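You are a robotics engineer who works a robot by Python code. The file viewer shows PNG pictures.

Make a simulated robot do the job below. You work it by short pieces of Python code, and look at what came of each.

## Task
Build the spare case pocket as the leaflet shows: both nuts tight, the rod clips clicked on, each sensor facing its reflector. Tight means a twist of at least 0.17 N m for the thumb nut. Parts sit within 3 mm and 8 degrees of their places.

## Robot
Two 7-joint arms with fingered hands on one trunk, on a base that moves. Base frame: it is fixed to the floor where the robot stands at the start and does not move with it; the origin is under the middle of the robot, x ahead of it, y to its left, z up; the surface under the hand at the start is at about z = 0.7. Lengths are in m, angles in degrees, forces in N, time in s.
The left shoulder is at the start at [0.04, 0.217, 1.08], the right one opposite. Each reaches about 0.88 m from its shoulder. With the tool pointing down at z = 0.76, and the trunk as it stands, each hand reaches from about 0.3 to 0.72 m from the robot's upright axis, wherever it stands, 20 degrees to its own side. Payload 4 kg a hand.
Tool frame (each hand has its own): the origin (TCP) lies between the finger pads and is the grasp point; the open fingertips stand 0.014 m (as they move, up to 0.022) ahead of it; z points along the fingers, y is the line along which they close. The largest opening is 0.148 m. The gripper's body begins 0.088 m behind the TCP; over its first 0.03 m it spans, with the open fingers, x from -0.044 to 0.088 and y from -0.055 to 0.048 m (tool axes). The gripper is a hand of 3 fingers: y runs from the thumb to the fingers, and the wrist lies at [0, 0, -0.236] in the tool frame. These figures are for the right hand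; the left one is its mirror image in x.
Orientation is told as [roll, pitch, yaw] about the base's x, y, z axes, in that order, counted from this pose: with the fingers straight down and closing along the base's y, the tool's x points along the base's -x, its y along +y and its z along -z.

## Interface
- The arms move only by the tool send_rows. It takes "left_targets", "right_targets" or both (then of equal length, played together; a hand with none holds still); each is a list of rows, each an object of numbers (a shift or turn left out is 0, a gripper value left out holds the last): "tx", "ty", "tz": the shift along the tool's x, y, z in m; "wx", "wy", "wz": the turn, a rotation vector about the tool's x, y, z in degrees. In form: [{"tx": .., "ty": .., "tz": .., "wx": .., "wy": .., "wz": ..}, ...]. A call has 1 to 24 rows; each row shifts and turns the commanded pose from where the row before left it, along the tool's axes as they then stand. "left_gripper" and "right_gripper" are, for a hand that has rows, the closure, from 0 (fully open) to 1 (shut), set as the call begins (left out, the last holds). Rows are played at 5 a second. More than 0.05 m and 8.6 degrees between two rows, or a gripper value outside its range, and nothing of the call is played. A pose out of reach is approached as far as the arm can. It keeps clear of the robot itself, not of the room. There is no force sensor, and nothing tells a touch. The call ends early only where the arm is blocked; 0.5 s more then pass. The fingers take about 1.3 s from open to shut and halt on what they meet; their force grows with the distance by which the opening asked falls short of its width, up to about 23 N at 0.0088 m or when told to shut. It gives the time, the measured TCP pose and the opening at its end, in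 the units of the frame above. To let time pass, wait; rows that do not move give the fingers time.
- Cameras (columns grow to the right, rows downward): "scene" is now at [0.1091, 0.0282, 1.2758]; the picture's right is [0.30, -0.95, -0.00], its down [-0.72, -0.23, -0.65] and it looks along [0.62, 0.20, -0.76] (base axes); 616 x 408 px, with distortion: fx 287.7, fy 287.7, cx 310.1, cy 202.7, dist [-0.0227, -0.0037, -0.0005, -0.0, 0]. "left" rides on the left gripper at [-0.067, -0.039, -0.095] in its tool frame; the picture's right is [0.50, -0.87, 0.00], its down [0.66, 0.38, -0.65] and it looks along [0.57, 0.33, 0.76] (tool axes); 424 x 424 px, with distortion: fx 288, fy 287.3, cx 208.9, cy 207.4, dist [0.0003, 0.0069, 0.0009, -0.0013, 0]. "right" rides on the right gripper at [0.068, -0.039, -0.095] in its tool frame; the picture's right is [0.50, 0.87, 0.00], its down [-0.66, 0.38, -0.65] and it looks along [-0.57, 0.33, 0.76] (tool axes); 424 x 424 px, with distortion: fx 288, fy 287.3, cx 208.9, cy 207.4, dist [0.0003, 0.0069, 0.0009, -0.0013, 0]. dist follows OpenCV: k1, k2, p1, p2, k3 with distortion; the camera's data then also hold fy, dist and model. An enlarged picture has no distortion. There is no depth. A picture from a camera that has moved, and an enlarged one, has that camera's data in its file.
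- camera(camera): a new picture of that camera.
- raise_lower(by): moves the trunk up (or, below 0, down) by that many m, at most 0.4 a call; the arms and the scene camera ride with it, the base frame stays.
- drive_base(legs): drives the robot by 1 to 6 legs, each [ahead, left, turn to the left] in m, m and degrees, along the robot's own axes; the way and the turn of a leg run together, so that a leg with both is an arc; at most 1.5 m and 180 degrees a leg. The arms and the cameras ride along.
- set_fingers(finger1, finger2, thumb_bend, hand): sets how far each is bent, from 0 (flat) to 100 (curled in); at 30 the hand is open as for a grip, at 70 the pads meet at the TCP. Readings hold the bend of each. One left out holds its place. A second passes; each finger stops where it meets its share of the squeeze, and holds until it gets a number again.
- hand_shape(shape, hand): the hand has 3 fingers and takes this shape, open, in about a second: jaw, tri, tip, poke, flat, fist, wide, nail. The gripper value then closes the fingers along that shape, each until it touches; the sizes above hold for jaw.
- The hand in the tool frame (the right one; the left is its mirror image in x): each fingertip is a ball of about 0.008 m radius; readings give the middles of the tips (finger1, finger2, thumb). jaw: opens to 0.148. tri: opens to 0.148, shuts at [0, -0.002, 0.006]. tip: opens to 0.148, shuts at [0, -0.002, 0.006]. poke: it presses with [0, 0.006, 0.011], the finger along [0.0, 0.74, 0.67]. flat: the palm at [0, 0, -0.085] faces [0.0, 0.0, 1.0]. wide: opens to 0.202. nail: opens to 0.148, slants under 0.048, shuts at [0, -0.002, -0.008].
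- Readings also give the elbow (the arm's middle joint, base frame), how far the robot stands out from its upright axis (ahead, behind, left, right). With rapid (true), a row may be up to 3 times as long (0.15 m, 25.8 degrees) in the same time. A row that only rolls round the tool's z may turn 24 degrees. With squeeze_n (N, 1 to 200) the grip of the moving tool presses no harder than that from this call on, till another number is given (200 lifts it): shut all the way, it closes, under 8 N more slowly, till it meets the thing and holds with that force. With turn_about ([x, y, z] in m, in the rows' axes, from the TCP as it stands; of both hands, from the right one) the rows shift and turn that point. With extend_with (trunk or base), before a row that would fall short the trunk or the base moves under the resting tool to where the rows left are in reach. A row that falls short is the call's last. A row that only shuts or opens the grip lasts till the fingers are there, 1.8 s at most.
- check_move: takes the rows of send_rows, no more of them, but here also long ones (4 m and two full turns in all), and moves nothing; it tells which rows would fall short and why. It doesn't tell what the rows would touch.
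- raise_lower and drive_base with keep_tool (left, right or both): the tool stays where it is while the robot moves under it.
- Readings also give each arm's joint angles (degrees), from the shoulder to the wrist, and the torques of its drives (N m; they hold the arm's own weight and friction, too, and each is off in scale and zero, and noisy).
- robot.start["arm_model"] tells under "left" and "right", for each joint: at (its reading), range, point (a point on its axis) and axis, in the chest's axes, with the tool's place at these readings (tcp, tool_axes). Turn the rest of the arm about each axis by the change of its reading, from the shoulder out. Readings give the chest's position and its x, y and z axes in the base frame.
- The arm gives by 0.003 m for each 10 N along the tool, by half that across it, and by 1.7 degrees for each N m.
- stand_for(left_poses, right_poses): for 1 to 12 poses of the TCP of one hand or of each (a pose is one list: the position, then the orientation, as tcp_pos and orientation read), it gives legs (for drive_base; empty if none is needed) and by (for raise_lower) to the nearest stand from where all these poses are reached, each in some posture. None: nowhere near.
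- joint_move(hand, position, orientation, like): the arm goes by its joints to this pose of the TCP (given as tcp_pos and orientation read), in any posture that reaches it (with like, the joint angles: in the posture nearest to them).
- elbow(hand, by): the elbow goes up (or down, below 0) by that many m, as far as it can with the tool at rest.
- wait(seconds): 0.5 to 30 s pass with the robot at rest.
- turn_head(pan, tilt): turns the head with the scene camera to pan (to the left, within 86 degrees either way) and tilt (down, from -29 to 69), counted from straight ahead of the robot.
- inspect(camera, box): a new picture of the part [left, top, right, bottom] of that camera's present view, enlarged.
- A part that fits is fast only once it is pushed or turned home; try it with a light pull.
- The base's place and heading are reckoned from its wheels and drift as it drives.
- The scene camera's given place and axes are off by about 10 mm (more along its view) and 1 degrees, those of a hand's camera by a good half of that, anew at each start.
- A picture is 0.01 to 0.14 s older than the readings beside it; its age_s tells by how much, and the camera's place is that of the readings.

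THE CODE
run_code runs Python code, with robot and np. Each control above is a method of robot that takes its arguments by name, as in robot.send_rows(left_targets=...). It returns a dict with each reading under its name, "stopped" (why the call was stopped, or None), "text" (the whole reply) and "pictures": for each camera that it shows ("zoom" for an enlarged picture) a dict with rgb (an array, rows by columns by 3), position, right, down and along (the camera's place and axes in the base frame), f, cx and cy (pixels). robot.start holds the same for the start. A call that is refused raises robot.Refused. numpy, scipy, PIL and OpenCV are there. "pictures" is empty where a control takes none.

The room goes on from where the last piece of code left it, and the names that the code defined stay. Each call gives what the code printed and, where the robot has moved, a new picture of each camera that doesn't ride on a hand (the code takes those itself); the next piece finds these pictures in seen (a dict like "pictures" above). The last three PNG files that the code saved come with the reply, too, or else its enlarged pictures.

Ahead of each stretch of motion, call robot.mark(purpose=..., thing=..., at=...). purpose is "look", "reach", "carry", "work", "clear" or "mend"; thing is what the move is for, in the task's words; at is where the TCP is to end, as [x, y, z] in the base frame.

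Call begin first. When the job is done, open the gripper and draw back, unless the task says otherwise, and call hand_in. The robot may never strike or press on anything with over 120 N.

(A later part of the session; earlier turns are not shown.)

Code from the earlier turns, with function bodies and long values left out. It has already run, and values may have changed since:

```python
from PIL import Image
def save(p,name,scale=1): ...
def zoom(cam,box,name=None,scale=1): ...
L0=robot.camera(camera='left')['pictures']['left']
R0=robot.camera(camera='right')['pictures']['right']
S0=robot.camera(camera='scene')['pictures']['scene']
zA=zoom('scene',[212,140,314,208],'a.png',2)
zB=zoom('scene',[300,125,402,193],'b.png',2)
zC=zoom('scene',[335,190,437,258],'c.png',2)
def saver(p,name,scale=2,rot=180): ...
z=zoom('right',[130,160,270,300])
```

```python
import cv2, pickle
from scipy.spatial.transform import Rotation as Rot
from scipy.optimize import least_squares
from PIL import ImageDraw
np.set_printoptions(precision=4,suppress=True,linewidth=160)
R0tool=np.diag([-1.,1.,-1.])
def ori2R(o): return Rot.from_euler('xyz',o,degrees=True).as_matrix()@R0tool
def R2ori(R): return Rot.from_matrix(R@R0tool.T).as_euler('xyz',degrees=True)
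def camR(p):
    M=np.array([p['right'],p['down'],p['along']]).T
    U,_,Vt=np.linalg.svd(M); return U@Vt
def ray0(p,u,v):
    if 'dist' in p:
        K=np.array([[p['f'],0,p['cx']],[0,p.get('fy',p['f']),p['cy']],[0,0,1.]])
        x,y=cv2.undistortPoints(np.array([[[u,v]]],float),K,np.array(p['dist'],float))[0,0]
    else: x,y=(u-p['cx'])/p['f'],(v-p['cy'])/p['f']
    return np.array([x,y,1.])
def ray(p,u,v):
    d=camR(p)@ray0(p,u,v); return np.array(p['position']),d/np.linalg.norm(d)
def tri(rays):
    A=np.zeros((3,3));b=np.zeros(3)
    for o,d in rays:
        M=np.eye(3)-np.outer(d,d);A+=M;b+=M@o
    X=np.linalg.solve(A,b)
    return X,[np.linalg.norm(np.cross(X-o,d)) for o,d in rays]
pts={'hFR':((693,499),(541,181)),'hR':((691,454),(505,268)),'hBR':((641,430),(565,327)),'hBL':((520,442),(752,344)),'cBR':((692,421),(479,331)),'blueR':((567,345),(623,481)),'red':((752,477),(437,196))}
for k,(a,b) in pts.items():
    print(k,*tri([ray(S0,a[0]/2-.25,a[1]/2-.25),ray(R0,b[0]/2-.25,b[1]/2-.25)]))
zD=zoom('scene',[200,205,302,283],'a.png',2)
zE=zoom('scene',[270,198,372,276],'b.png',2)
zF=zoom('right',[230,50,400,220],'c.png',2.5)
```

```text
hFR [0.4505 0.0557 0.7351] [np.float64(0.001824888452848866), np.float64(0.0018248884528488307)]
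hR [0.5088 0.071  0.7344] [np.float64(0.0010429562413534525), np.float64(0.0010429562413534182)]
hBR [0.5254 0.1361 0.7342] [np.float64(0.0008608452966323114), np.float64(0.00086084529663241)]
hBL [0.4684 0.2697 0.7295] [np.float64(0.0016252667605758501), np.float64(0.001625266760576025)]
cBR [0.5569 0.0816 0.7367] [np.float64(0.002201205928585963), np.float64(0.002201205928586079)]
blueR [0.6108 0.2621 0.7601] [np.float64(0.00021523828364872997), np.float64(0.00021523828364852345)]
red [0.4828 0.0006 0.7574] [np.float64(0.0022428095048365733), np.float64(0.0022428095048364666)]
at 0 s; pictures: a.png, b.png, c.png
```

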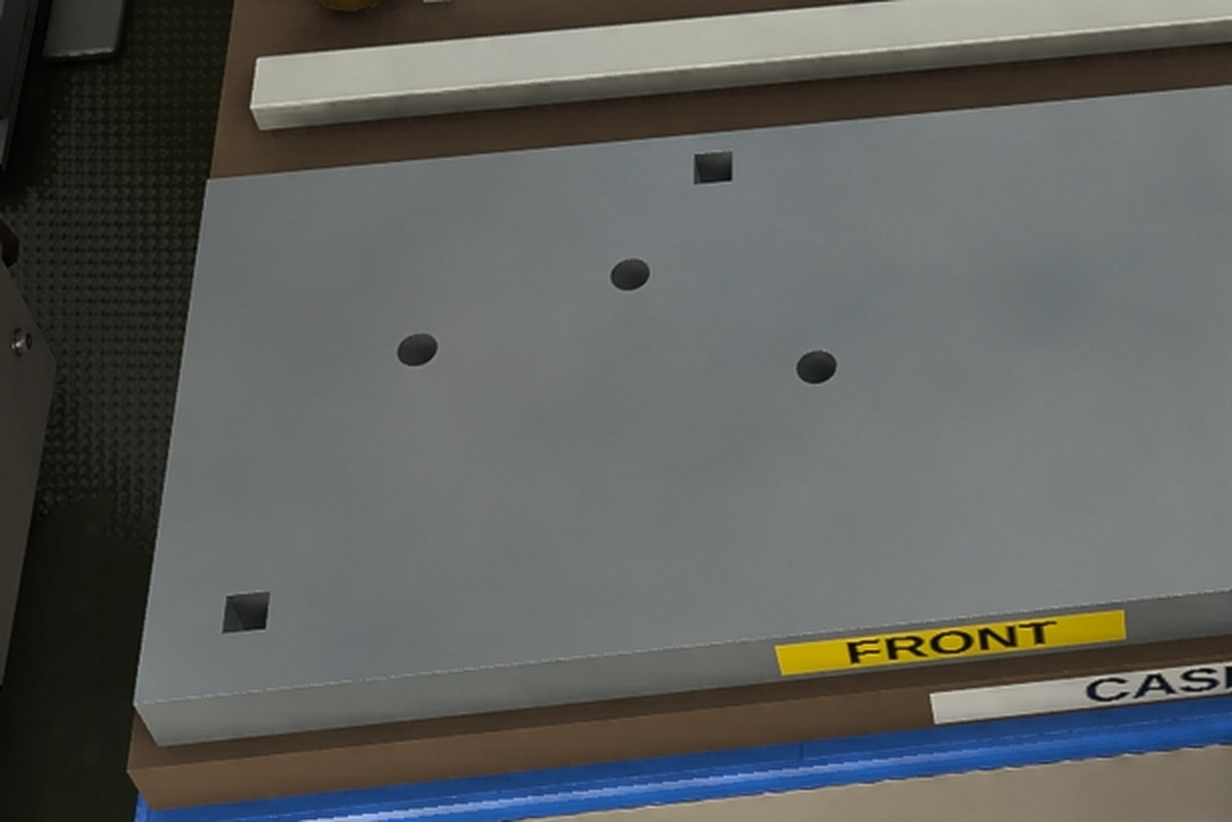

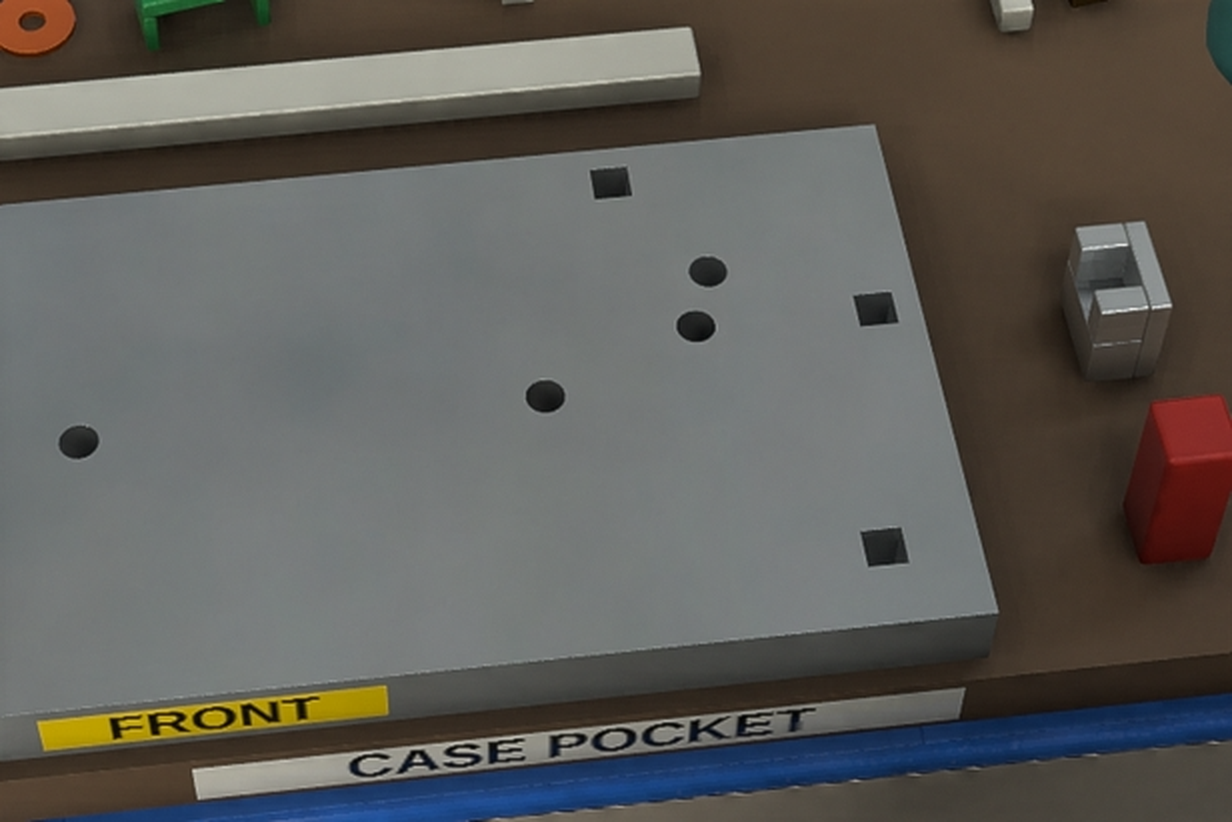

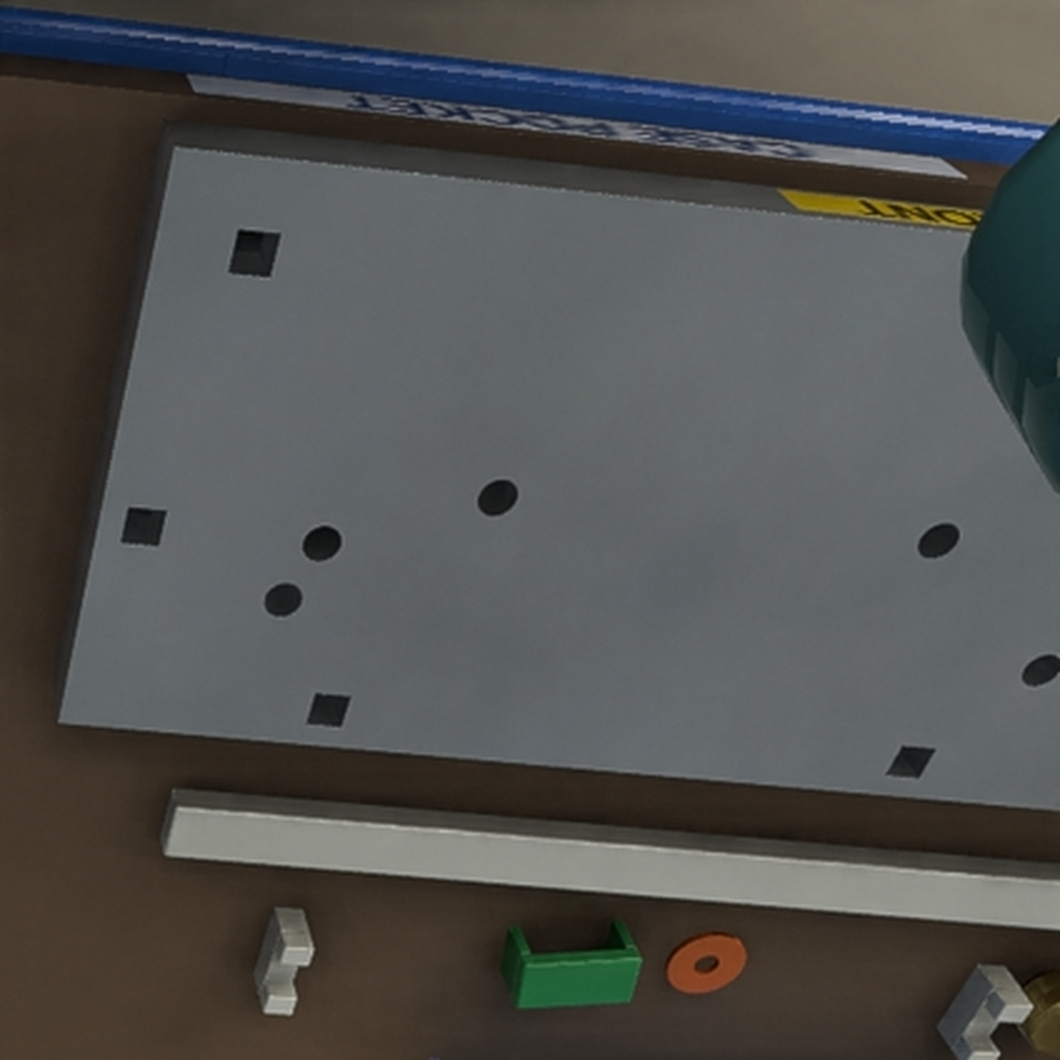

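```python
def proj0(p,X):
    c=(np.atleast_2d(X)-np.array(p['position']))@camR(p)
    if 'dist' in p:
        K=np.array([[p['f'],0,p['cx']],[0,p.get('fy',p['f']),p['cy']],[0,0,1.]])
        return cv2.projectPoints(c,np.zeros(3),np.zeros(3),K,np.array(p['dist'],float))[0][:,0]
    return np.c_[c[:,0]/c[:,2]*p['f']+p['cx'],c[:,1]/c[:,2]*p['f']+p['cy']]
st=robot.start
def tipsW(st,h): return np.array(st[h+'_tcp_pos'])+np.array(st[h+'_fingertips'])@ori2R(st[h+'_orientation']).T
def drawtips(z,T,name,scale=2,rad=0.008):
    im=Image.fromarray(z['rgb']).resize((int(z['rgb'].shape[1]*scale),int(z['rgb'].shape[0]*scale)),Image.LANCZOS); d=ImageDraw.Draw(im)
    for t in T:
        u,v=(proj0(z,t)[0]+.5)*scale-.5; r=rad/np.linalg.norm(t-z['position'])*z['f']*scale
        d.ellipse([u-r,v-r,u+r,v+r],outline='red')
    im.save(name)
z=zoom('scene',[355,100,520,215]); drawtips(z,tipsW(st,'right'),'a.png')
z=zoom('scene',[110,65,285,182]); drawtips(z,tipsW(st,'left'),'b.png')
drawtips(R0,tipsW(st,'right'),'c.png')
r=robot.camera(camera='right'); print(r.keys()); print(r['text'])
```

```text
dict_keys(['stopped', 'text', 'taken', 'pictures'])
taken
at 0 s; pictures: a.png, b.png, c.png
```

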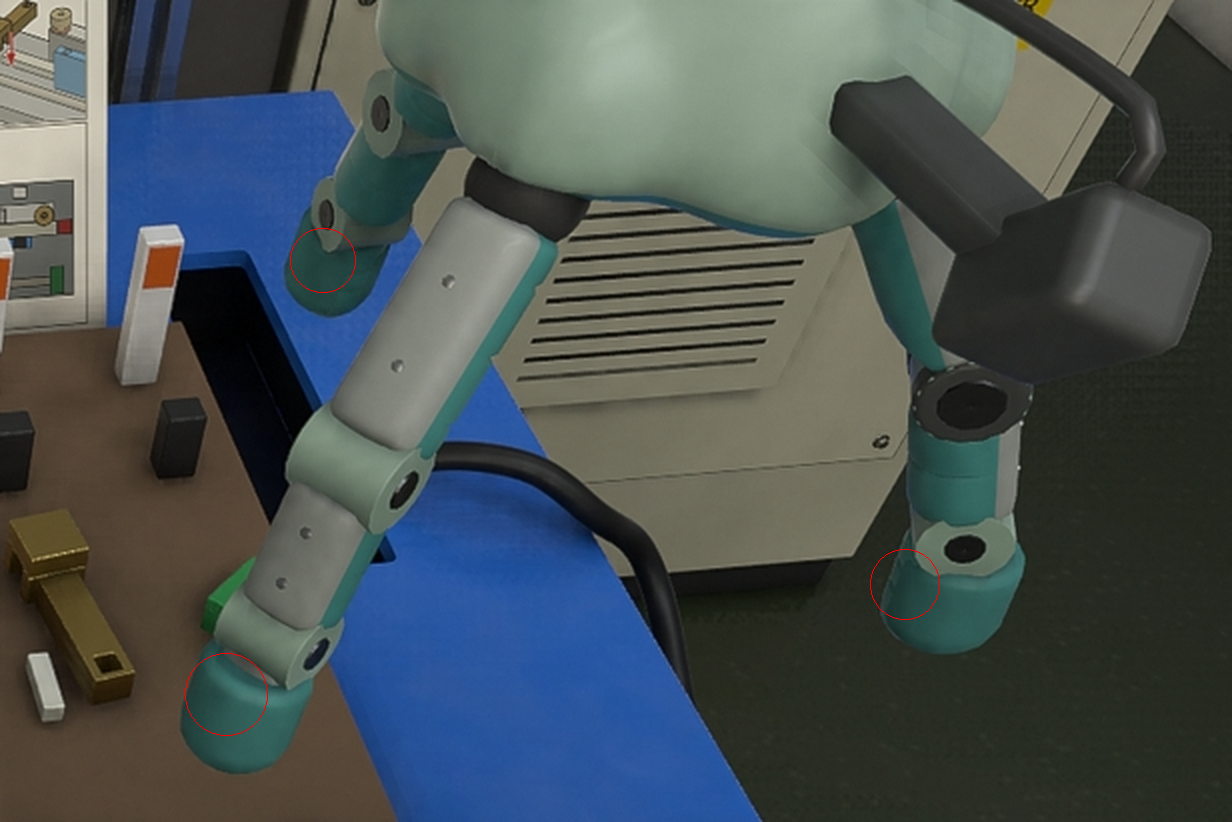

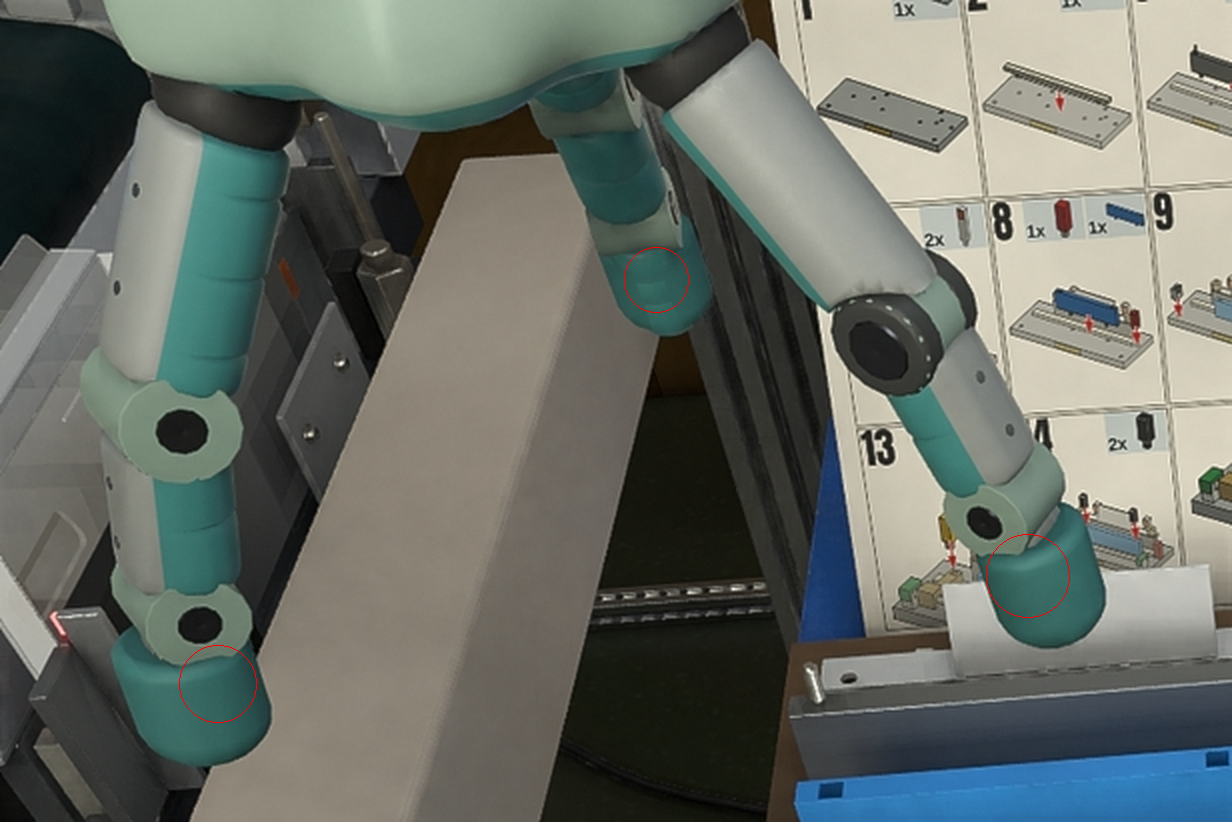

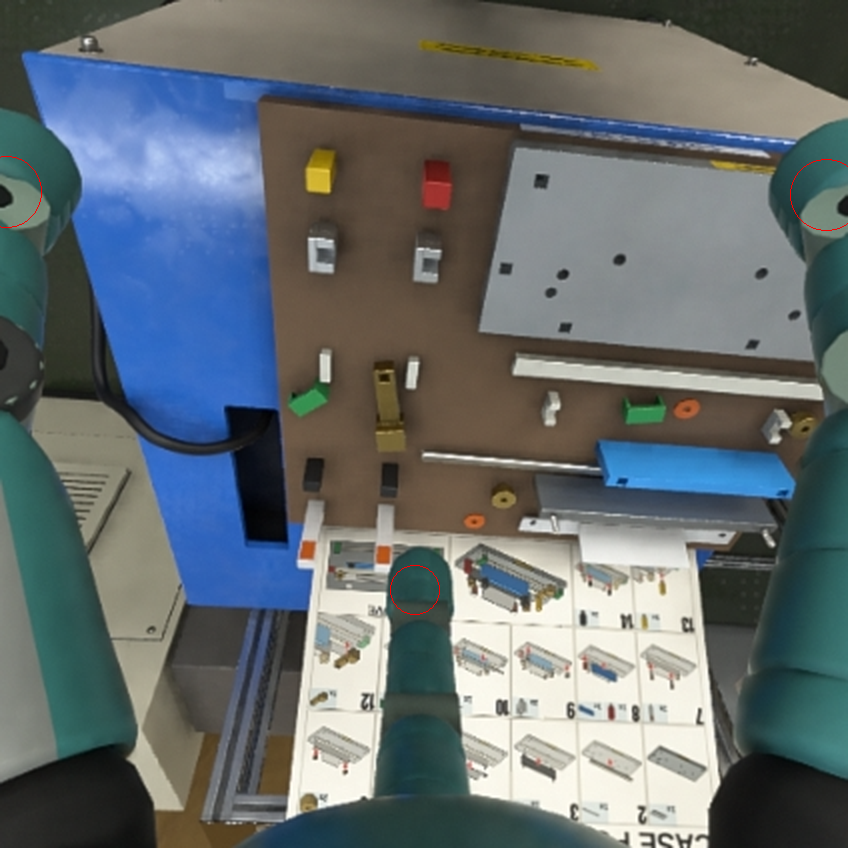

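```python
from scipy import ndimage as ndi
def onz(p,u,v,z):
    o,d=ray(p,u,v); return o+d*(z-o[2])/d[2]
h2=lambda x:(x+.5)/2-.5
init={'sFL':(zD,246,611),'rS1':(zD,417,349),'rW1':(zD,630,274),'sBL':(zD,713,167),'rB1':(zD,816,367),'rB2':(zE,545,396),'rS2':(zE,696,326),'rW2':(zE,707,271),'sBR':(zE,611,183),'sR':(zE,875,309),'sFR':(zE,884,547)}
LM={k:onz(p,h2(u),h2(v),0.733) for k,(p,u,v) in init.items()}
for k,v in LM.items(): print(k,v)
SZ={'scene':(616,408),'left':(424,424),'right':(424,424)}
def zbox(cam,u,v,mag=6):
    W,H=SZ[cam]; w,h=W/mag,H/mag
    l=min(max(u-w/2,0),W-w); t=min(max(v-h/2,0),H-h)
    return [float(l),float(t),float(l+w),float(t+h)]
def blob(z,uv,rpx,show=False):
    g=z['rgb'].astype(float).mean(2); g=ndi.gaussian_filter(g,0.8)
    H,W=g.shape; yy,xx=np.mgrid[:H,:W]
    u,v=uv
    # find darkest blob near the guess
    gs=ndi.gaussian_filter(g,rpx*0.5)-ndi.gaussian_filter(g,rpx*1.5)
    m=(xx-u)**2+(yy-v)**2<(SEARCH*rpx)**2
    if not m.any(): return None
    i=np.argmin(np.where(m,gs,1e9)); v,u=divmod(i,W)
    rr=np.hypot(xx-u,yy-v)
    ring=(rr>1.7*rpx)&(rr<2.1*rpx)
    if ring.sum()<20: return None
    bg=np.median(g[ring]); fg=np.percentile(g[rr<0.6*rpx],80)
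    if bg-fg<10: return None
    th=bg-0.4*(bg-fg)
    lab,n=ndi.label((g<th)&(rr<2.0*rpx)); 
    if lab[v,u]==0: return None
    b=ndi.binary_fill_holes(lab==lab[v,u])
    if (rr[b]>1.95*rpx).any() or b[0].any() or b[-1].any() or b[:,0].any() or b[:,-1].any(): return None
    return np.array([xx[b].mean(),yy[b].mean()]),b
SEARCH=2.0
def crop(z,c,r,n=110,mask=None):
    a=z['rgb'].copy()
    if mask is not None:
        e=mask^ndi.binary_erosion(mask); a[e]=(255,0,0)
    return Image.fromarray(a).crop((int(c[0]-r),int(c[1]-r),int(c[0]+r),int(c[1]+r))).resize((n,n))
def sheet(ims,name,cols=8):
    if not ims: return
    n=ims[0][1].width; rows=(len(ims)+cols-1)//cols
    S=Image.new('RGB',(n*min(cols,len(ims)),n*rows)); d=ImageDraw.Draw(S)
    for i,(t,im) in enumerate(ims):
        S.paste(im,((i%cols)*n,(i//cols)*n)); d.text(((i%cols)*n+2,(i//cols)*n+2),t,fill='yellow')
    S.save(name)
OBS=[]; ims=[]
for cam,P in (('scene',S0),('right',R0),('left',L0)):
    SEARCH=2.0 if cam!='scene' else 1.0
    for k,X in LM.items():
        u,v=proj0(P,X)[0]
        if not(5<u<SZ[cam][0]-5 and 5<v<SZ[cam][1]-5): continue
        z=zoom(cam,zbox(cam,u,v)); c=(X-z['position'])@camR(z); rpx=0.0045*z['f']/c[2]
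        b=blob(z,proj0(z,X)[0],rpx)
        if b is None: print(cam,k,'none'); continue
        OBS.append(dict(cam=cam,view=0,k=k,pos=np.array(z['position']),R=camR(z),xy=ray0(z,*b[0])[:2],area=b[1].sum()*(c[2]/z['f'])**2))
        ims.append((cam+' '+k,crop(z,b[0],2.5*rpx,mask=b[1])))
sheet(ims,'a.png')
```

```text
sFL [0.3329 0.3095 0.733 ]
rS1 [0.3999 0.3065 0.733 ]
rW1 [0.4317 0.2714 0.733 ]
sBL [0.4642 0.2661 0.733 ]
rB1 [0.4217 0.2231 0.733 ]
rB2 [0.4633 0.1317 0.733 ]
rS2 [0.4911 0.1055 0.733 ]
rW2 [0.5063 0.1071 0.733 ]
sBR [0.5238 0.1346 0.733 ]
sR [0.5076 0.069  0.733 ]
sFR [0.4487 0.0534 0.733 ]
left rS1 none
at 0 s; pictures: a.png
```

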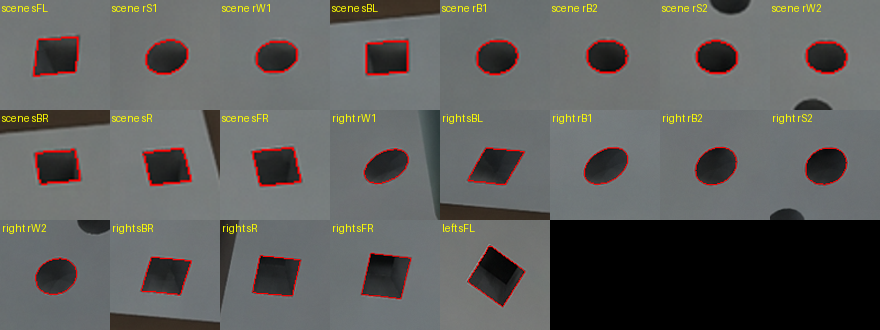

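```python
SEARCH=2.5
u,v=proj0(L0,LM['rS1'])[0]; print(u,v)
z=zoom('left',zbox('left',155,31)); c=(LM['rS1']-z['position'])@camR(z); b=blob(z,(212,186),0.0045*z['f']/c[2])
if b is not None: OBS.append(dict(cam='left',view=0,k='rS1',pos=np.array(z['position']),R=camR(z),xy=ray0(z,*b[0])[:2])); print(b[0])
CAL={c:np.zeros(6) for c in SZ}
PRI={'scene':np.array([.006,.006,.012,.012,.012,.012]),'left':np.array([.003,.003,.006,.007,.007,.007])}; PRI['right']=PRI['left']
VIEWD={}
def truecam(cam,pos,R,cal=None):
    d=CAL[cam] if cal is None else cal
    return pos+R@d[:3], R@Rot.from_rotvec(d[3:]).as_matrix()
PLANE=set(LM)
def BA(sv=(0.0003,0.0006),verbose=True):
    keys=sorted({o['k'] for o in OBS}); cams=['scene','left','right']
    views=sorted({(o['cam'],o['view']) for o in OBS})
    ki={k:i for i,k in enumerate(keys)}; vi={v:i for i,v in enumerate(views)}
    x0=np.r_[np.concatenate([CAL[c] for c in cams]),np.mean([LM[k][2] for k in PLANE]),np.concatenate([LM[k] for k in keys]),np.zeros(6*len(views))]
    nk=len(keys)
    P=np.array([o['pos'] for o in OBS]);RR=np.array([o['R'] for o in OBS]);XY=np.array([o['xy'] for o in OBS])
    ci=np.array([cams.index(o['cam']) for o in OBS]);kk=np.array([ki[o['k']] for o in OBS]);vv=np.array([vi[(o['cam'],o['view'])] for o in OBS])
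    sg=np.array([o.get('s',0.0003) for o in OBS]); pl=np.array([k in PLANE for k in keys])
    pri=np.concatenate([PRI[c] for c in cams]); svv=np.tile([sv[0]]*3+[sv[1]]*3,len(views))
    def parts(x):
        C=x[:18].reshape(3,6); X=x[19:19+3*nk].reshape(-1,3); V=x[19+3*nk:].reshape(-1,6)
        d=C[ci]+V[vv]
        c=np.einsum('nij,ni->nj',RR,X[kk]-P)-d[:,:3]
        c=Rot.from_rotvec(d[:,3:]).inv().apply(c)
        return (c[:,:2]/c[:,2:]-XY),X,c
    def f(x):
        e,X,c=parts(x)
        return np.r_[(e/sg[:,None]).ravel(),x[:18]/pri,(X[pl,2]-x[18])/5e-5,x[19+3*nk:]/svv]
    s=least_squares(f,x0,x_scale=1e-3,loss='soft_l1',f_scale=2.0)
    x=s.x; e,X,c=parts(x)
    for i,cn in enumerate(cams): CAL[cn]=x[6*i:6*i+6].copy()
    for k in keys: LM[k]=X[ki[k]].copy()
    for v in views: VIEWD[v]=x[19+3*nk:].reshape(-1,6)[vi[v]].copy()
    sd=np.sqrt(np.diag(np.linalg.inv(s.jac.T@s.jac)))
    if verbose:
        for i,cn in enumerate(cams): print(cn,'dt mm',CAL[cn][:3]*1e3,'dr deg',np.degrees(CAL[cn][3:]),'sd',sd[6*i:6*i+3]*1e3)
        print('plate z',x[18],'sd',sd[18],'xy sd',sd[19:21],'rms(mrad)',np.sqrt((e**2).mean())*1e3,'n',len(OBS))
        bad=[(o['cam'],o['view'],o['k'],np.round(ee*1e3,2)) for o,ee,s_ in zip(OBS,e,sg) if np.abs(ee).max()>4*s_]
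        if bad: print('bad',bad)
        print('view dev max mm/deg',max(np.abs(v[:3]).max() for v in VIEWD.values())*1e3,np.degrees(max(np.abs(v[3:]).max() for v in VIEWD.values())))
    setboard()
def setboard():
    global BO,BR,YAW
    a=LM['sFR']-LM['sFL']; b=LM['rS2']-LM['rS1']; c=LM['rW2']-LM['rW1']
    eu=a+b+c; eu[2]=0; eu/=np.linalg.norm(eu); ev=np.cross([0,0,1],eu)
    BR=np.array([eu,ev,[0,0,1]]).T; BO=(LM['sFR']+LM['sFL'])/2; YAW=np.degrees(np.arctan2(ev[1],ev[0]))
def toB(X): return (np.array(X)-BO)@BR*1000
def toW(b): return BO+np.array(b,float)@BR.T/1000
BA()
print(YAW,BO)
for k in LM: print(k,toB(LM[k]))
print([ (o['k'],round(np.sqrt(o['area'])*1e3,1)) for o in OBS if 'area' in o])
```

```text
165.2011413004568 33.88474170668081
[214.069  187.6213]
scene dt mm [-2.3642 -0.2036  3.2143] dr deg [ 0.2953 -0.2751  0.2316] sd [4.0058 4.034  5.9118]
left dt mm [0.2458 0.0506 2.5544] dr deg [-0.0809 -0.0997  0.209 ] sd [2.8974 2.6952 3.734 ]
right dt mm [-0.7993  0.4806 -1.299 ] dr deg [-0.2436  0.0898 -0.2234] sd [2.8284 2.6532 3.7053]
plate z 0.7277207569604366 sd 0.007019520097052364 xy sd [0.0033 0.0039] rms(mrad) 0.05454296831971745 n 22
view dev max mm/deg 0.007924138326604905 0.0017131289020735937
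24.192589578561606 [0.3962 0.1901 0.7277]
sFL [-141.9165   -0.0384    0.0006]
rS1 [-111.5384   60.8481   -0.0025]
rW1 [-65.7999  75.5112   0.0028]
sBL [-47.5147 103.2158  -0.0052]
rB1 [-25.3736  46.1776  -0.0009]
rB2 [76.0695 46.128  -0.0017]
rS2 [111.5669  60.8089   0.0005]
rW2 [116.6029  75.4735  -0.0013]
sBR [ 98.3438 103.2639  -0.0004]
sR [152.0933  60.7692  -0.0012]
sFR [141.9165   0.0384  -0.0006]
[('sFL', np.float64(8.1)), ('rS1', np.float64(7.0)), ('rW1', np.float64(6.8)), ('sBL', np.float64(7.6)), ('rB1', np.float64(7.0)), ('rB2', np.float64(6.9)), ('rS2', np.float64(6.8)), ('rW2', np.float64(6.8)), ('sBR', np.float64(7.6)), ('sR', np.float64(7.8)), ('sFR', np.float64(8.0)), ('rW1', np.float64(6.9)), ('sBL', np.float64(7.7)), ('rB1', np.float64(7.2)), ('rB2', np.float64(7.2)), ('rS2', np.float64(7.1)), ('rW2', np.float64(7.1)), ('sBR', np.float64(7.8)), ('sR', np.float64(8.2)), ('sFR', np.float64(8.6)), ('sFL', np.float64(8.9))]
at 0 s; pictures: 047_zoom.png
```

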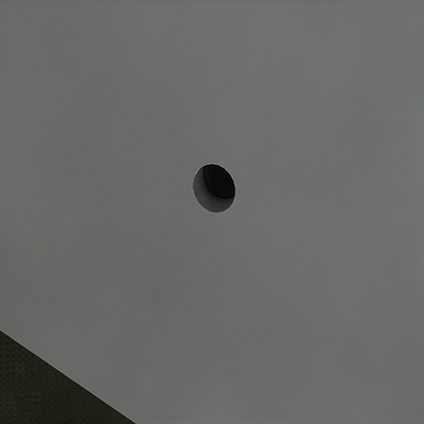

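```python
import inspect as _i
SCALEPRIOR=1e-4
src='''
def BA(sv=(0.0003,0.0006),verbose=True):
    keys=sorted({o['k'] for o in OBS}); cams=['scene','left','right']
    views=sorted({(o['cam'],o['view']) for o in OBS})
    ki={k:i for i,k in enumerate(keys)}; vi={v:i for i,v in enumerate(views)}
    x0=np.r_[np.concatenate([CAL[c] for c in cams]),np.mean([LM[k][2] for k in PLANE]),np.concatenate([LM[k] for k in keys]),np.zeros(6*len(views))]
    nk=len(keys)
    P=np.array([o['pos'] for o in OBS]);RR=np.array([o['R'] for o in OBS]);XY=np.array([o['xy'] for o in OBS])
    ci=np.array([cams.index(o['cam']) for o in OBS]);kk=np.array([ki[o['k']] for o in OBS]);vv=np.array([vi[(o['cam'],o['view'])] for o in OBS])
    sg=np.array([o.get('s',0.0003) for o in OBS]); pl=np.array([k in PLANE for k in keys])
    pri=np.concatenate([PRI[c] for c in cams]); svv=np.tile([sv[0]]*3+[sv[1]]*3,len(views))
    def parts(x):
        C=x[:18].reshape(3,6); X=x[19:19+3*nk].reshape(-1,3); V=x[19+3*nk:].reshape(-1,6)
        d=C[ci]+V[vv]
        c=np.einsum('nij,ni->nj',RR,X[kk]-P)-d[:,:3]
        c=Rot.from_rotvec(d[:,3:]).inv().apply(c)
        return (c[:,:2]/c[:,2:]-XY),X,c
    def f(x):
        e,X,c=parts(x)
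        return np.r_[(e/sg[:,None]).ravel(),x[:18]/pri,(X[pl,2]-x[18])/5e-5,x[19+3*nk:]/svv,(np.linalg.norm(X[ki['sFL']]-X[ki['sFR']])-0.28)/SCALEPRIOR]
    s=least_squares(f,x0,x_scale=1e-3,loss='soft_l1',f_scale=2.0)
    x=s.x; e,X,c=parts(x)
    for i,cn in enumerate(cams): CAL[cn]=x[6*i:6*i+6].copy()
    for k in keys: LM[k]=X[ki[k]].copy()
    for v in views: VIEWD[v]=x[19+3*nk:].reshape(-1,6)[vi[v]].copy()
    sd=np.sqrt(np.diag(np.linalg.inv(s.jac.T@s.jac)))
    if verbose:
        for i,cn in enumerate(cams): print(cn,'dt mm',np.round(CAL[cn][:3]*1e3,2),'dr deg',np.round(np.degrees(CAL[cn][3:]),2),'sd',np.round(sd[6*i:6*i+3]*1e3,2))
        print('plate z %.4f sd %.4f'%(x[18],sd[18]),'xy sd',sd[19:21],'rms(mrad) %.3f'%(np.sqrt((e**2).mean())*1e3),'n',len(OBS),'len %.2f'%(1e3*np.linalg.norm(LM['sFL']-LM['sFR'])))
        bad=[(o['cam'],o['view'],o['k'],np.round(ee*1e3,2)) for o,ee,s_ in zip(OBS,e,sg) if np.abs(ee).max()>4*s_]
        if bad: print('bad',bad)
        print('view dev max mm/deg %.2f %.3f'%(max(np.abs(v[:3]).max() for v in VIEWD.values())*1e3,np.degrees(max(np.abs(v[3:]).max() for v in VIEWD.values()))))
    setboard()
'''
exec(src); BA()
print(YAW,BO)
for k in LM: print(k,np.round(toB(LM[k]),1))
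def zoom(cam,box,name=None,scale=1):
    z=robot.inspect(camera=cam,box=box)['pictures']['zoom']; z['cam']=cam
    if name: save(z,name,scale)
    return z
def snap(cam,name=None,scale=2):
    z=robot.camera(camera=cam)['pictures'][cam]; z['cam']=cam
    if name: save(z,name,scale)
    return z
for p in (S0,zA,zB,zC,zD,zE): p['cam']='scene'
R0['cam']='right';zF['cam']='right';L0['cam']='left'
def cpose(p):
    d=CAL[p['cam']]+p.get('vd',0)
    return truecam(p['cam'],np.array(p['position']),camR(p),d)
def ray(p,u,v):
    o,R=cpose(p); d=R@ray0(p,u,v); return o,d/np.linalg.norm(d)
def proj(p,X):
    o,R=cpose(p); c=(np.atleast_2d(X)-o)@R
    if 'dist' in p:
        K=np.array([[p['f'],0,p['cx']],[0,p.get('fy',p['f']),p['cy']],[0,0,1.]])
        return cv2.projectPoints(c,np.zeros(3),np.zeros(3),K,np.array(p['dist'],float))[0][:,0]
    return np.c_[c[:,0]/c[:,2]*p['f']+p['cx'],c[:,1]/c[:,2]*p['f']+p['cy']]
zRb=zoom('right',[250,185,400,295]); zRc=zoom('right',[130,160,270,300])
rr=lambda p,u,v:ray(p,423-((u+.5)/2.5-.5),423-((v+.5)/2.5-.5))
r2=lambda p,u,v:ray(p,h2(u),h2(v))
r25=lambda p,u,v:ray(p,(u+.5)/2.5-.5,(v+.5)/2.5-.5)
def T(name,*rays):
    X,e=tri(rays); print('%-16s'%name,np.round(toB(X),1),'err %.1f'%(max(e)*2e3)); return X
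T('blue holeL',r2(zA,183,453),rr(zRb,61,483));T('blue holeR',r2(zA,860,397),rr(zRb,627,523))
T('blue top FR',r2(zA,923,410),rr(zRb,672,541));T('blue top BR',r2(zA,918,375),rr(zRb,686,510));T('blue bot FR',r2(zA,933,556),rr(zRb,714,670));T('blue bot FL',r2(zA,168,623),rr(zRb,84,624))
T('wall top FL',r2(zA,111,323),rr(zRb,82,368));T('wall top FR',r2(zA,1113,243),rr(zRb,912,421));T('wall top BR',r2(zA,1110,211),rr(zRb,922,392));T('wall bot FR',r2(zA,1119,388),rr(zRb,937,549))
T('studL top',r2(zA,147,238),rr(zRb,100,301));T('studR top',r2(zA,1058,168),rr(zRb,861,348));T('studR base',r2(zA,1060,228),rr(zRb,872,400))
T('flap holeL',r2(zA,215,257),rr(zRb,275,333));T('flap holeR',r2(zA,1045,192),rr(zRb,943,377));T('flap BL',r2(zA,168,224),rr(zRb,259,304));T('flap BR',r2(zA,1088,153),rr(zRb,994,351))
T('flap topL',r2(zA,380,94),rr(zRb,391,215));T('flap topR',r2(zA,845,61),rr(zRb,770,238))
T('washer1',r2(zA,647,724),rr(zRb,400,778));T('washer2',r2(zB,206,345),rr(zRc,249,296));T('nut2',r2(zB,157,444),rr(zRc,139,376))
T('clip1 BL',r2(zA,758,658),rr(zRb,485,737));T('clip1 BR',r2(zA,901,627),rr(zRb,615,729));T('clip1 FR',r2(zA,915,675),rr(zRb,609,775));T('clip1 FL',r2(zA,769,706),rr(zRb,475,783))
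T('rod end',r2(zB,535,571),rr(zRc,446,547))
T('strip BR',r2(zE,692,28),r25(zF,166,855));T('strip FR',r2(zE,700,71),r25(zF,171,803));T('strip bot FR',r2(zE,699,96),r25(zF,174,789))
T('refl1 top',r2(zB,606,104),rr(zRc,599,115));T('refl2 top',r2(zB,895,83),rr(zRc,886,133));T('refl1 botFL',r2(zB,552,363),rr(zRc,554,359));T('refl1 botFR',r2(zB,615,359),rr(zRc,612,362))
T('sens1 top',r2(zB,641,405),rr(zRc,573,407));T('sens2 top',r2(zB,935,381),rr(zRc,865,427))
T('slider hole',r2(zC,384,33),rr(zRc,590,838));T('slider hd BL',r2(zB,637,575),rr(zRc,510,567));T('slider hd BR',r2(zB,736,556),rr(zRc,612,563));T('slider hd FR',r2(zB,772,622),rr(zRc,622,634));T('slider hd FL',r2(zB,672,643),rr(zRc,516,639))
T('slider tail R',r2(zC,430,49),rr(zRc,630,861));T('slider tail L',r2(zC,360,65),rr(zRc,555,865));T('slider tail bot',r2(zC,422,91),rr(zRc,627,901))
```

```text
scene dt mm [-1.28 -1.39  7.28] dr deg [ 0.32 -0.28  0.26] sd [3.75 3.79 3.49]
left dt mm [ 1.36 -0.37  2.32] dr deg [-0.03  0.02  0.3 ] sd [2.67 2.65 3.71]
right dt mm [ 0.4   0.97 -0.81] dr deg [-0.29  0.1  -0.19] sd [2.43 2.62 3.67]
plate z 0.7329 sd 0.0034 xy sd [0.0032 0.0027] rms(mrad) 0.055 n 22 len 280.00
view dev max mm/deg 0.01 0.002
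24.16402820827643 [0.3962 0.1882 0.7329]
sFL [-140.    -0.1    0. ]
rS1 [-110.1   60.    -0. ]
rW1 [-64.9  74.5   0. ]
sBL [-46.9 101.9  -0. ]
rB1 [-25.   45.6  -0. ]
rB2 [75.  45.5 -0. ]
rS2 [110.1  60.    0. ]
rW2 [115.   74.5  -0. ]
sBR [ 97.  101.9  -0. ]
sR [150.  60.  -0.]
sFR [140.    0.1  -0. ]
blue holeL       [-127.7  232.3   26.4] err 0.1
blue holeR       [ 16.3 232.7  26.2] err 0.2
blue top FR      [ 29.5 226.9  26.5] err 0.2
blue top BR      [ 29.1 238.5  26.1] err 0.2
blue bot FR      [ 28.9 227.1 -18.6] err 0.1
blue bot FL      [-140.4  226.1  -18.1] err 0.1
wall top FL      [-147.2  277.7   25. ] err 0.2
wall top FR      [ 75.6 278.   25.2] err 0.4
wall top BR      [ 75.9 288.1  26.3] err 0.7
wall bot FR      [ 75.8 276.3 -17.8] err 0.2
studL top        [-135.3  282.2   44.1] err 0.5
studR top        [ 64.2 283.3  43.5] err 0.2
studR base       [ 64.1 283.1  26.7] err 0.7
flap holeL       [-135.8  337.5   -8.1] err 0.0
flap holeR       [ 64.1 338.6  -9.1] err 0.1
flap BL          [-148.4  352.6   -9.5] err 0.4
flap BR          [ 76.  352.6  -9.5] err 0.2
flap topL        [-90.1 346.2  29.6] err 0.1
flap topR        [ 18.7 347.2  28.7] err 0.6
washer1          [-35.3 182.1 -16.6] err 0.1
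washer2          [121.4 353.3 -17.6] err 0.2
nut2             [102.8 301.   -3.4] err 0.2
clip1 BL         [-10.  184.9  -1.9] err 0.1
clip1 BR         [ 20.7 189.5  -0.8] err 0.3
clip1 FR         [ 22.8 177.3  -3.2] err 0.2
clip1 FL         [ -8.2 172.5  -3.8] err 0.2
rod end          [186.2 257.5 -13.3] err 0.1
strip BR         [124.  153.7  -8.4] err 0.2
strip FR         [124.7 141.4 -12. ] err 2.2
strip bot FR     [123.9 139.2 -17. ] err 0.1
refl1 top        [214.9 346.6  51.1] err 0.1
refl2 top        [285.4 348.6  49.5] err 0.0
refl1 botFL      [206.7 338.7 -20.2] err 0.6
refl1 botFR      [222.3 337.4 -19.2] err 0.1
sens1 top        [214.3 284.3  11.1] err 0.6
sens2 top        [284.4 284.4  11. ] err 0.8
slider hole      [226.6 165.5  -4.5] err 0.1
slider hd BL     [203.5 234.6   4.7] err 0.0
slider hd BR     [226.7 237.4   5.5] err 0.1
slider hd FR     [230.1 216.7   4.3] err 0.1
slider hd FL     [206.7 212.8   4.2] err 0.1
slider tail R    [235.4 160.4  -4.9] err 0.5
slider tail L    [219.8 158.6  -5.9] err 0.5
slider tail bot  [235.5 159.6 -17.7] err 0.1
at 0 s; pictures: 048_zoom.png, 049_zoom.png
```

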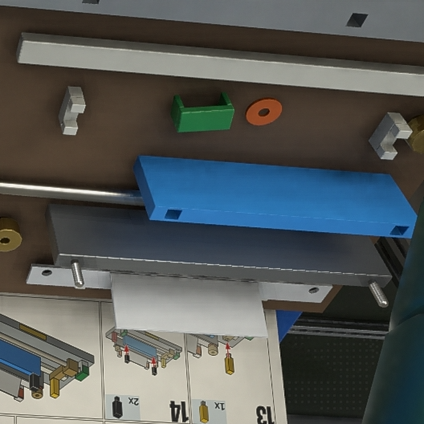

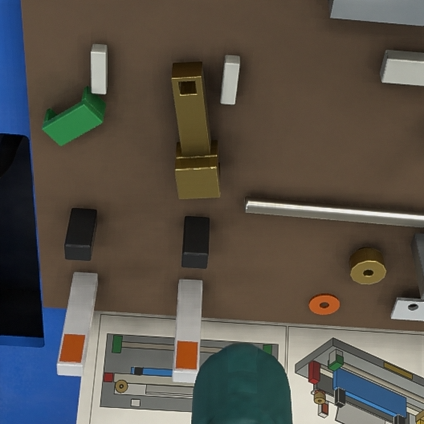

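```python
def onw(rayod,w):
    o,d=rayod; return toB(o+d*(BO[2]+w/1000-o[2])/d[2])
print('table top corner R',onw(r2(S0,962,512),-33),'L',onw(r2(S0,412,568),-33))
T('table corner',r2(S0,962,512),r2(R0,24,53)); T('board corner',r2(S0,849,512),r2(R0,259,99))
print('floor foot',onw(r2(S0,826,676),-733),'frame foot',onw(r2(S0,358,670),-733),'conv',onw(r2(S0,372,600),-733))
print('origin',toB([0,0,0]))
AM=robot.start['arm_model']
def FK(h,q,full=False):
    m=AM[h]; R=np.eye(3); t=np.zeros(3); P=[];A=[]
    for i in range(7):
        a=np.array(m['axis'][i]); a/=np.linalg.norm(a); p=np.array(m['point'][i])
        P.append(R@p+t);A.append(R@a)
        Ri=Rot.from_rotvec(a*np.radians(q[i]-m['at'][i])).as_matrix()
        t=t+R@(p-Ri@p); R=R@Ri
    X=R@np.array(m['tcp'])+t; RR=R@np.array(m['tool_axes']).T
    return (X,RR,np.array(P),np.array(A)) if full else (X,RR)
def IK(h,X,R,q0=None):
    m=AM[h]; lo,hi=np.array(m['range']).T; q0=np.clip(np.array(m['at'] if q0 is None else q0,float),lo+1,hi-1)
    def f(q):
        x,r=FK(h,q); return np.r_[(x-X)*1000,Rot.from_matrix(r@R.T).as_rotvec()*300,(q-q0)[:6]*0.002]
    s=least_squares(f,q0,bounds=(lo,hi),max_nfev=60); return s.x,np.linalg.norm(s.fun[:6])
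for h in ('left','right'):
    m=AM[h]; P=np.array(m['point']); 
    d=[np.linalg.norm(FK(h,m['at'][:3]+[a]+m['at'][4:],True)[2][5]-P[1]) for a in (2,10,20,30,40,60,90,120,144)]
    print(h,np.round(d,3))
tg={'strip':(-11,147,-8),'wall':(-36,283,20),'flap':(-36,345,20),'washer2':(121,353,-10),'nut1':(-140,185,0),'refl1':(215,347,45),'refl2':(285,348,45),'sens2':(284,284,5),'yellow':(285,10,15),'holderL':(-140,0,20),'holderR':(140,0,20)}
for head,u0,v0 in ((0,10,-438),(0,60,-340),(24,60,-335),(24,20,-335),(12,80,-335)):
    c=toW([u0,v0,0]); Rz=Rot.from_euler('z',head,degrees=True).as_matrix()
    print(head,u0,v0)
    for h,s in (('left',1),('right',-1)):
        sh=np.array([c[0],c[1],1.08])+Rz@np.array([0.04,0.217*s,0])
        print('  ',h,{k:round(float(np.linalg.norm(toW(v)+[0,0,.236]-sh)),2) for k,v in tg.items()})
```

```text
table top corner R [447.6674 -32.0182 -33.    ] L [-166.4695  -27.8752  -33.    ]
table corner     [453.8 -28.4 -40.5] err 1.2
board corner     [313.3 -23.1 -20.7] err 0.8
floor foot [ 485.1541  -14.4277 -733.    ] frame foot [-491.6193  108.8682 -733.    ] conv [-486.8005  262.3039 -733.    ]
origin [   9.5548 -438.5736 -732.9468]
left [0.644 0.646 0.644 0.637 0.626 0.589 0.501 0.381 0.269]
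right [0.644 0.646 0.644 0.637 0.625 0.589 0.501 0.381 0.269]
0 10 -438
   left {'strip': 0.5, 'wall': 0.62, 'flap': 0.68, 'washer2': 0.74, 'nut1': 0.51, 'refl1': 0.77, 'refl2': 0.81, 'sens2': 0.76, 'yellow': 0.57, 'holderL': 0.33, 'holderR': 0.45}
   right {'strip': 0.69, 'wall': 0.82, 'flap': 0.88, 'washer2': 0.86, 'nut1': 0.78, 'refl1': 0.84, 'refl2': 0.84, 'sens2': 0.78, 'yellow': 0.51, 'holderL': 0.62, 'holderR': 0.51}
0 60 -340
   left {'strip': 0.4, 'wall': 0.51, 'flap': 0.57, 'washer2': 0.63, 'nut1': 0.42, 'refl1': 0.66, 'refl2': 0.7, 'sens2': 0.65, 'yellow': 0.47, 'holderL': 0.23, 'holderR': 0.35}
   right {'strip': 0.62, 'wall': 0.75, 'flap': 0.81, 'washer2': 0.77, 'nut1': 0.72, 'refl1': 0.74, 'refl2': 0.74, 'sens2': 0.68, 'yellow': 0.41, 'holderL': 0.58, 'holderR': 0.42}
24 60 -335
   left {'strip': 0.48, 'wall': 0.6, 'flap': 0.66, 'washer2': 0.71, 'nut1': 0.49, 'refl1': 0.74, 'refl2': 0.78, 'sens2': 0.73, 'yellow': 0.55, 'holderL': 0.31, 'holderR': 0.43}
   right {'strip': 0.54, 'wall': 0.66, 'flap': 0.72, 'washer2': 0.68, 'nut1': 0.65, 'refl1': 0.65, 'refl2': 0.65, 'sens2': 0.59, 'yellow': 0.32, 'holderL': 0.52, 'holderR': 0.34}
24 20 -335
   left {'strip': 0.49, 'wall': 0.61, 'flap': 0.67, 'washer2': 0.73, 'nut1': 0.5, 'refl1': 0.77, 'refl2': 0.81, 'sens2': 0.76, 'yellow': 0.58, 'holderL': 0.31, 'holderR': 0.46}
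   right {'strip': 0.52, 'wall': 0.65, 'flap': 0.7, 'washer2': 0.67, 'nut1': 0.62, 'refl1': 0.65, 'refl2': 0.65, 'sens2': 0.59, 'yellow': 0.32, 'holderL': 0.49, 'holderR': 0.32}
12 80 -335
   left {'strip': 0.43, 'wall': 0.55, 'flap': 0.61, 'washer2': 0.66, 'nut1': 0.45, 'refl1': 0.69, 'refl2': 0.73, 'sens2': 0.68, 'yellow': 0.49, 'holderL': 0.27, 'holderR': 0.37}
   right {'strip': 0.59, 'wall': 0.72, 'flap': 0.77, 'washer2': 0.73, 'nut1': 0.7, 'refl1': 0.7, 'refl2': 0.69, 'sens2': 0.63, 'yellow': 0.36, 'holderL': 0.56, 'holderR': 0.39}
at 0 s; pictures: none, as the robot has not moved
```

```python
def tiles(cam,box,mag=6,ov=0.15):
    W,H=SZ[cam]; w,h=W/mag,H/mag
    nx=max(1,int(np.ceil((box[2]-box[0]-w)/(w*(1-ov))))+1); ny=max(1,int(np.ceil((box[3]-box[1]-h)/(h*(1-ov))))+1)
    return [zoom(cam,[float(x),float(y),float(x+w),float(y+h)]) for y in np.linspace(box[1],box[3]-h,ny) for x in np.linspace(box[0],box[2]-w,nx)]
TS0=tiles('scene',[200,122,430,282]); TR0=tiles('right',[130,60,424,300])
print(len(TS0),len(TR0))
z=zoom('scene',[312,112,372,152])
src=np.float32([[h2(226),h2(305)],[h2(1025),h2(248)],[h2(1026),h2(580)],[h2(241),h2(641)]])
# plate corners in board mm
print(onw(r2(zD,135,704),0),onw(r2(zD,207,181),0),onw(r2(zE,876,124),0),onw(r2(zE,998,612),0))
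u0,u1,v0,v1=-160,160,-16,110
for (u0,u1,v0,v1) in [(-159,160,-18,110)]:
    s=4; f=lambda u,v:[(u+175)*s,(125-v)*s]
    Hm=cv2.getPerspectiveTransform(src,np.float32([f(u0,v1),f(u1,v1),f(u1,v0),f(u0,v0)]))
    im=Image.fromarray(cv2.warpPerspective(z['rgb'],Hm,(350*s,160*s),flags=cv2.INTER_CUBIC)); d=ImageDraw.Draw(im)
    for k in LM:
        b=toB(LM[k]); x,y=f(b[0],b[1]); d.ellipse([x-3,y-3,x+3,y+3],outline='cyan')
    for u in range(-160,161,20): x,y=f(u,120); d.line([x,y,x,y+15],fill='red'); d.text((x+2,y),str(u),fill='red')
    im.save('a.png')
```

```text
9 20
[-159.5125  -18.0006    0.    ] [-159.7807  111.4551    0.    ] [160.2628 111.9476   0.    ] [159.9839 -17.6852   0.    ]
at 0 s; pictures: a.png
```

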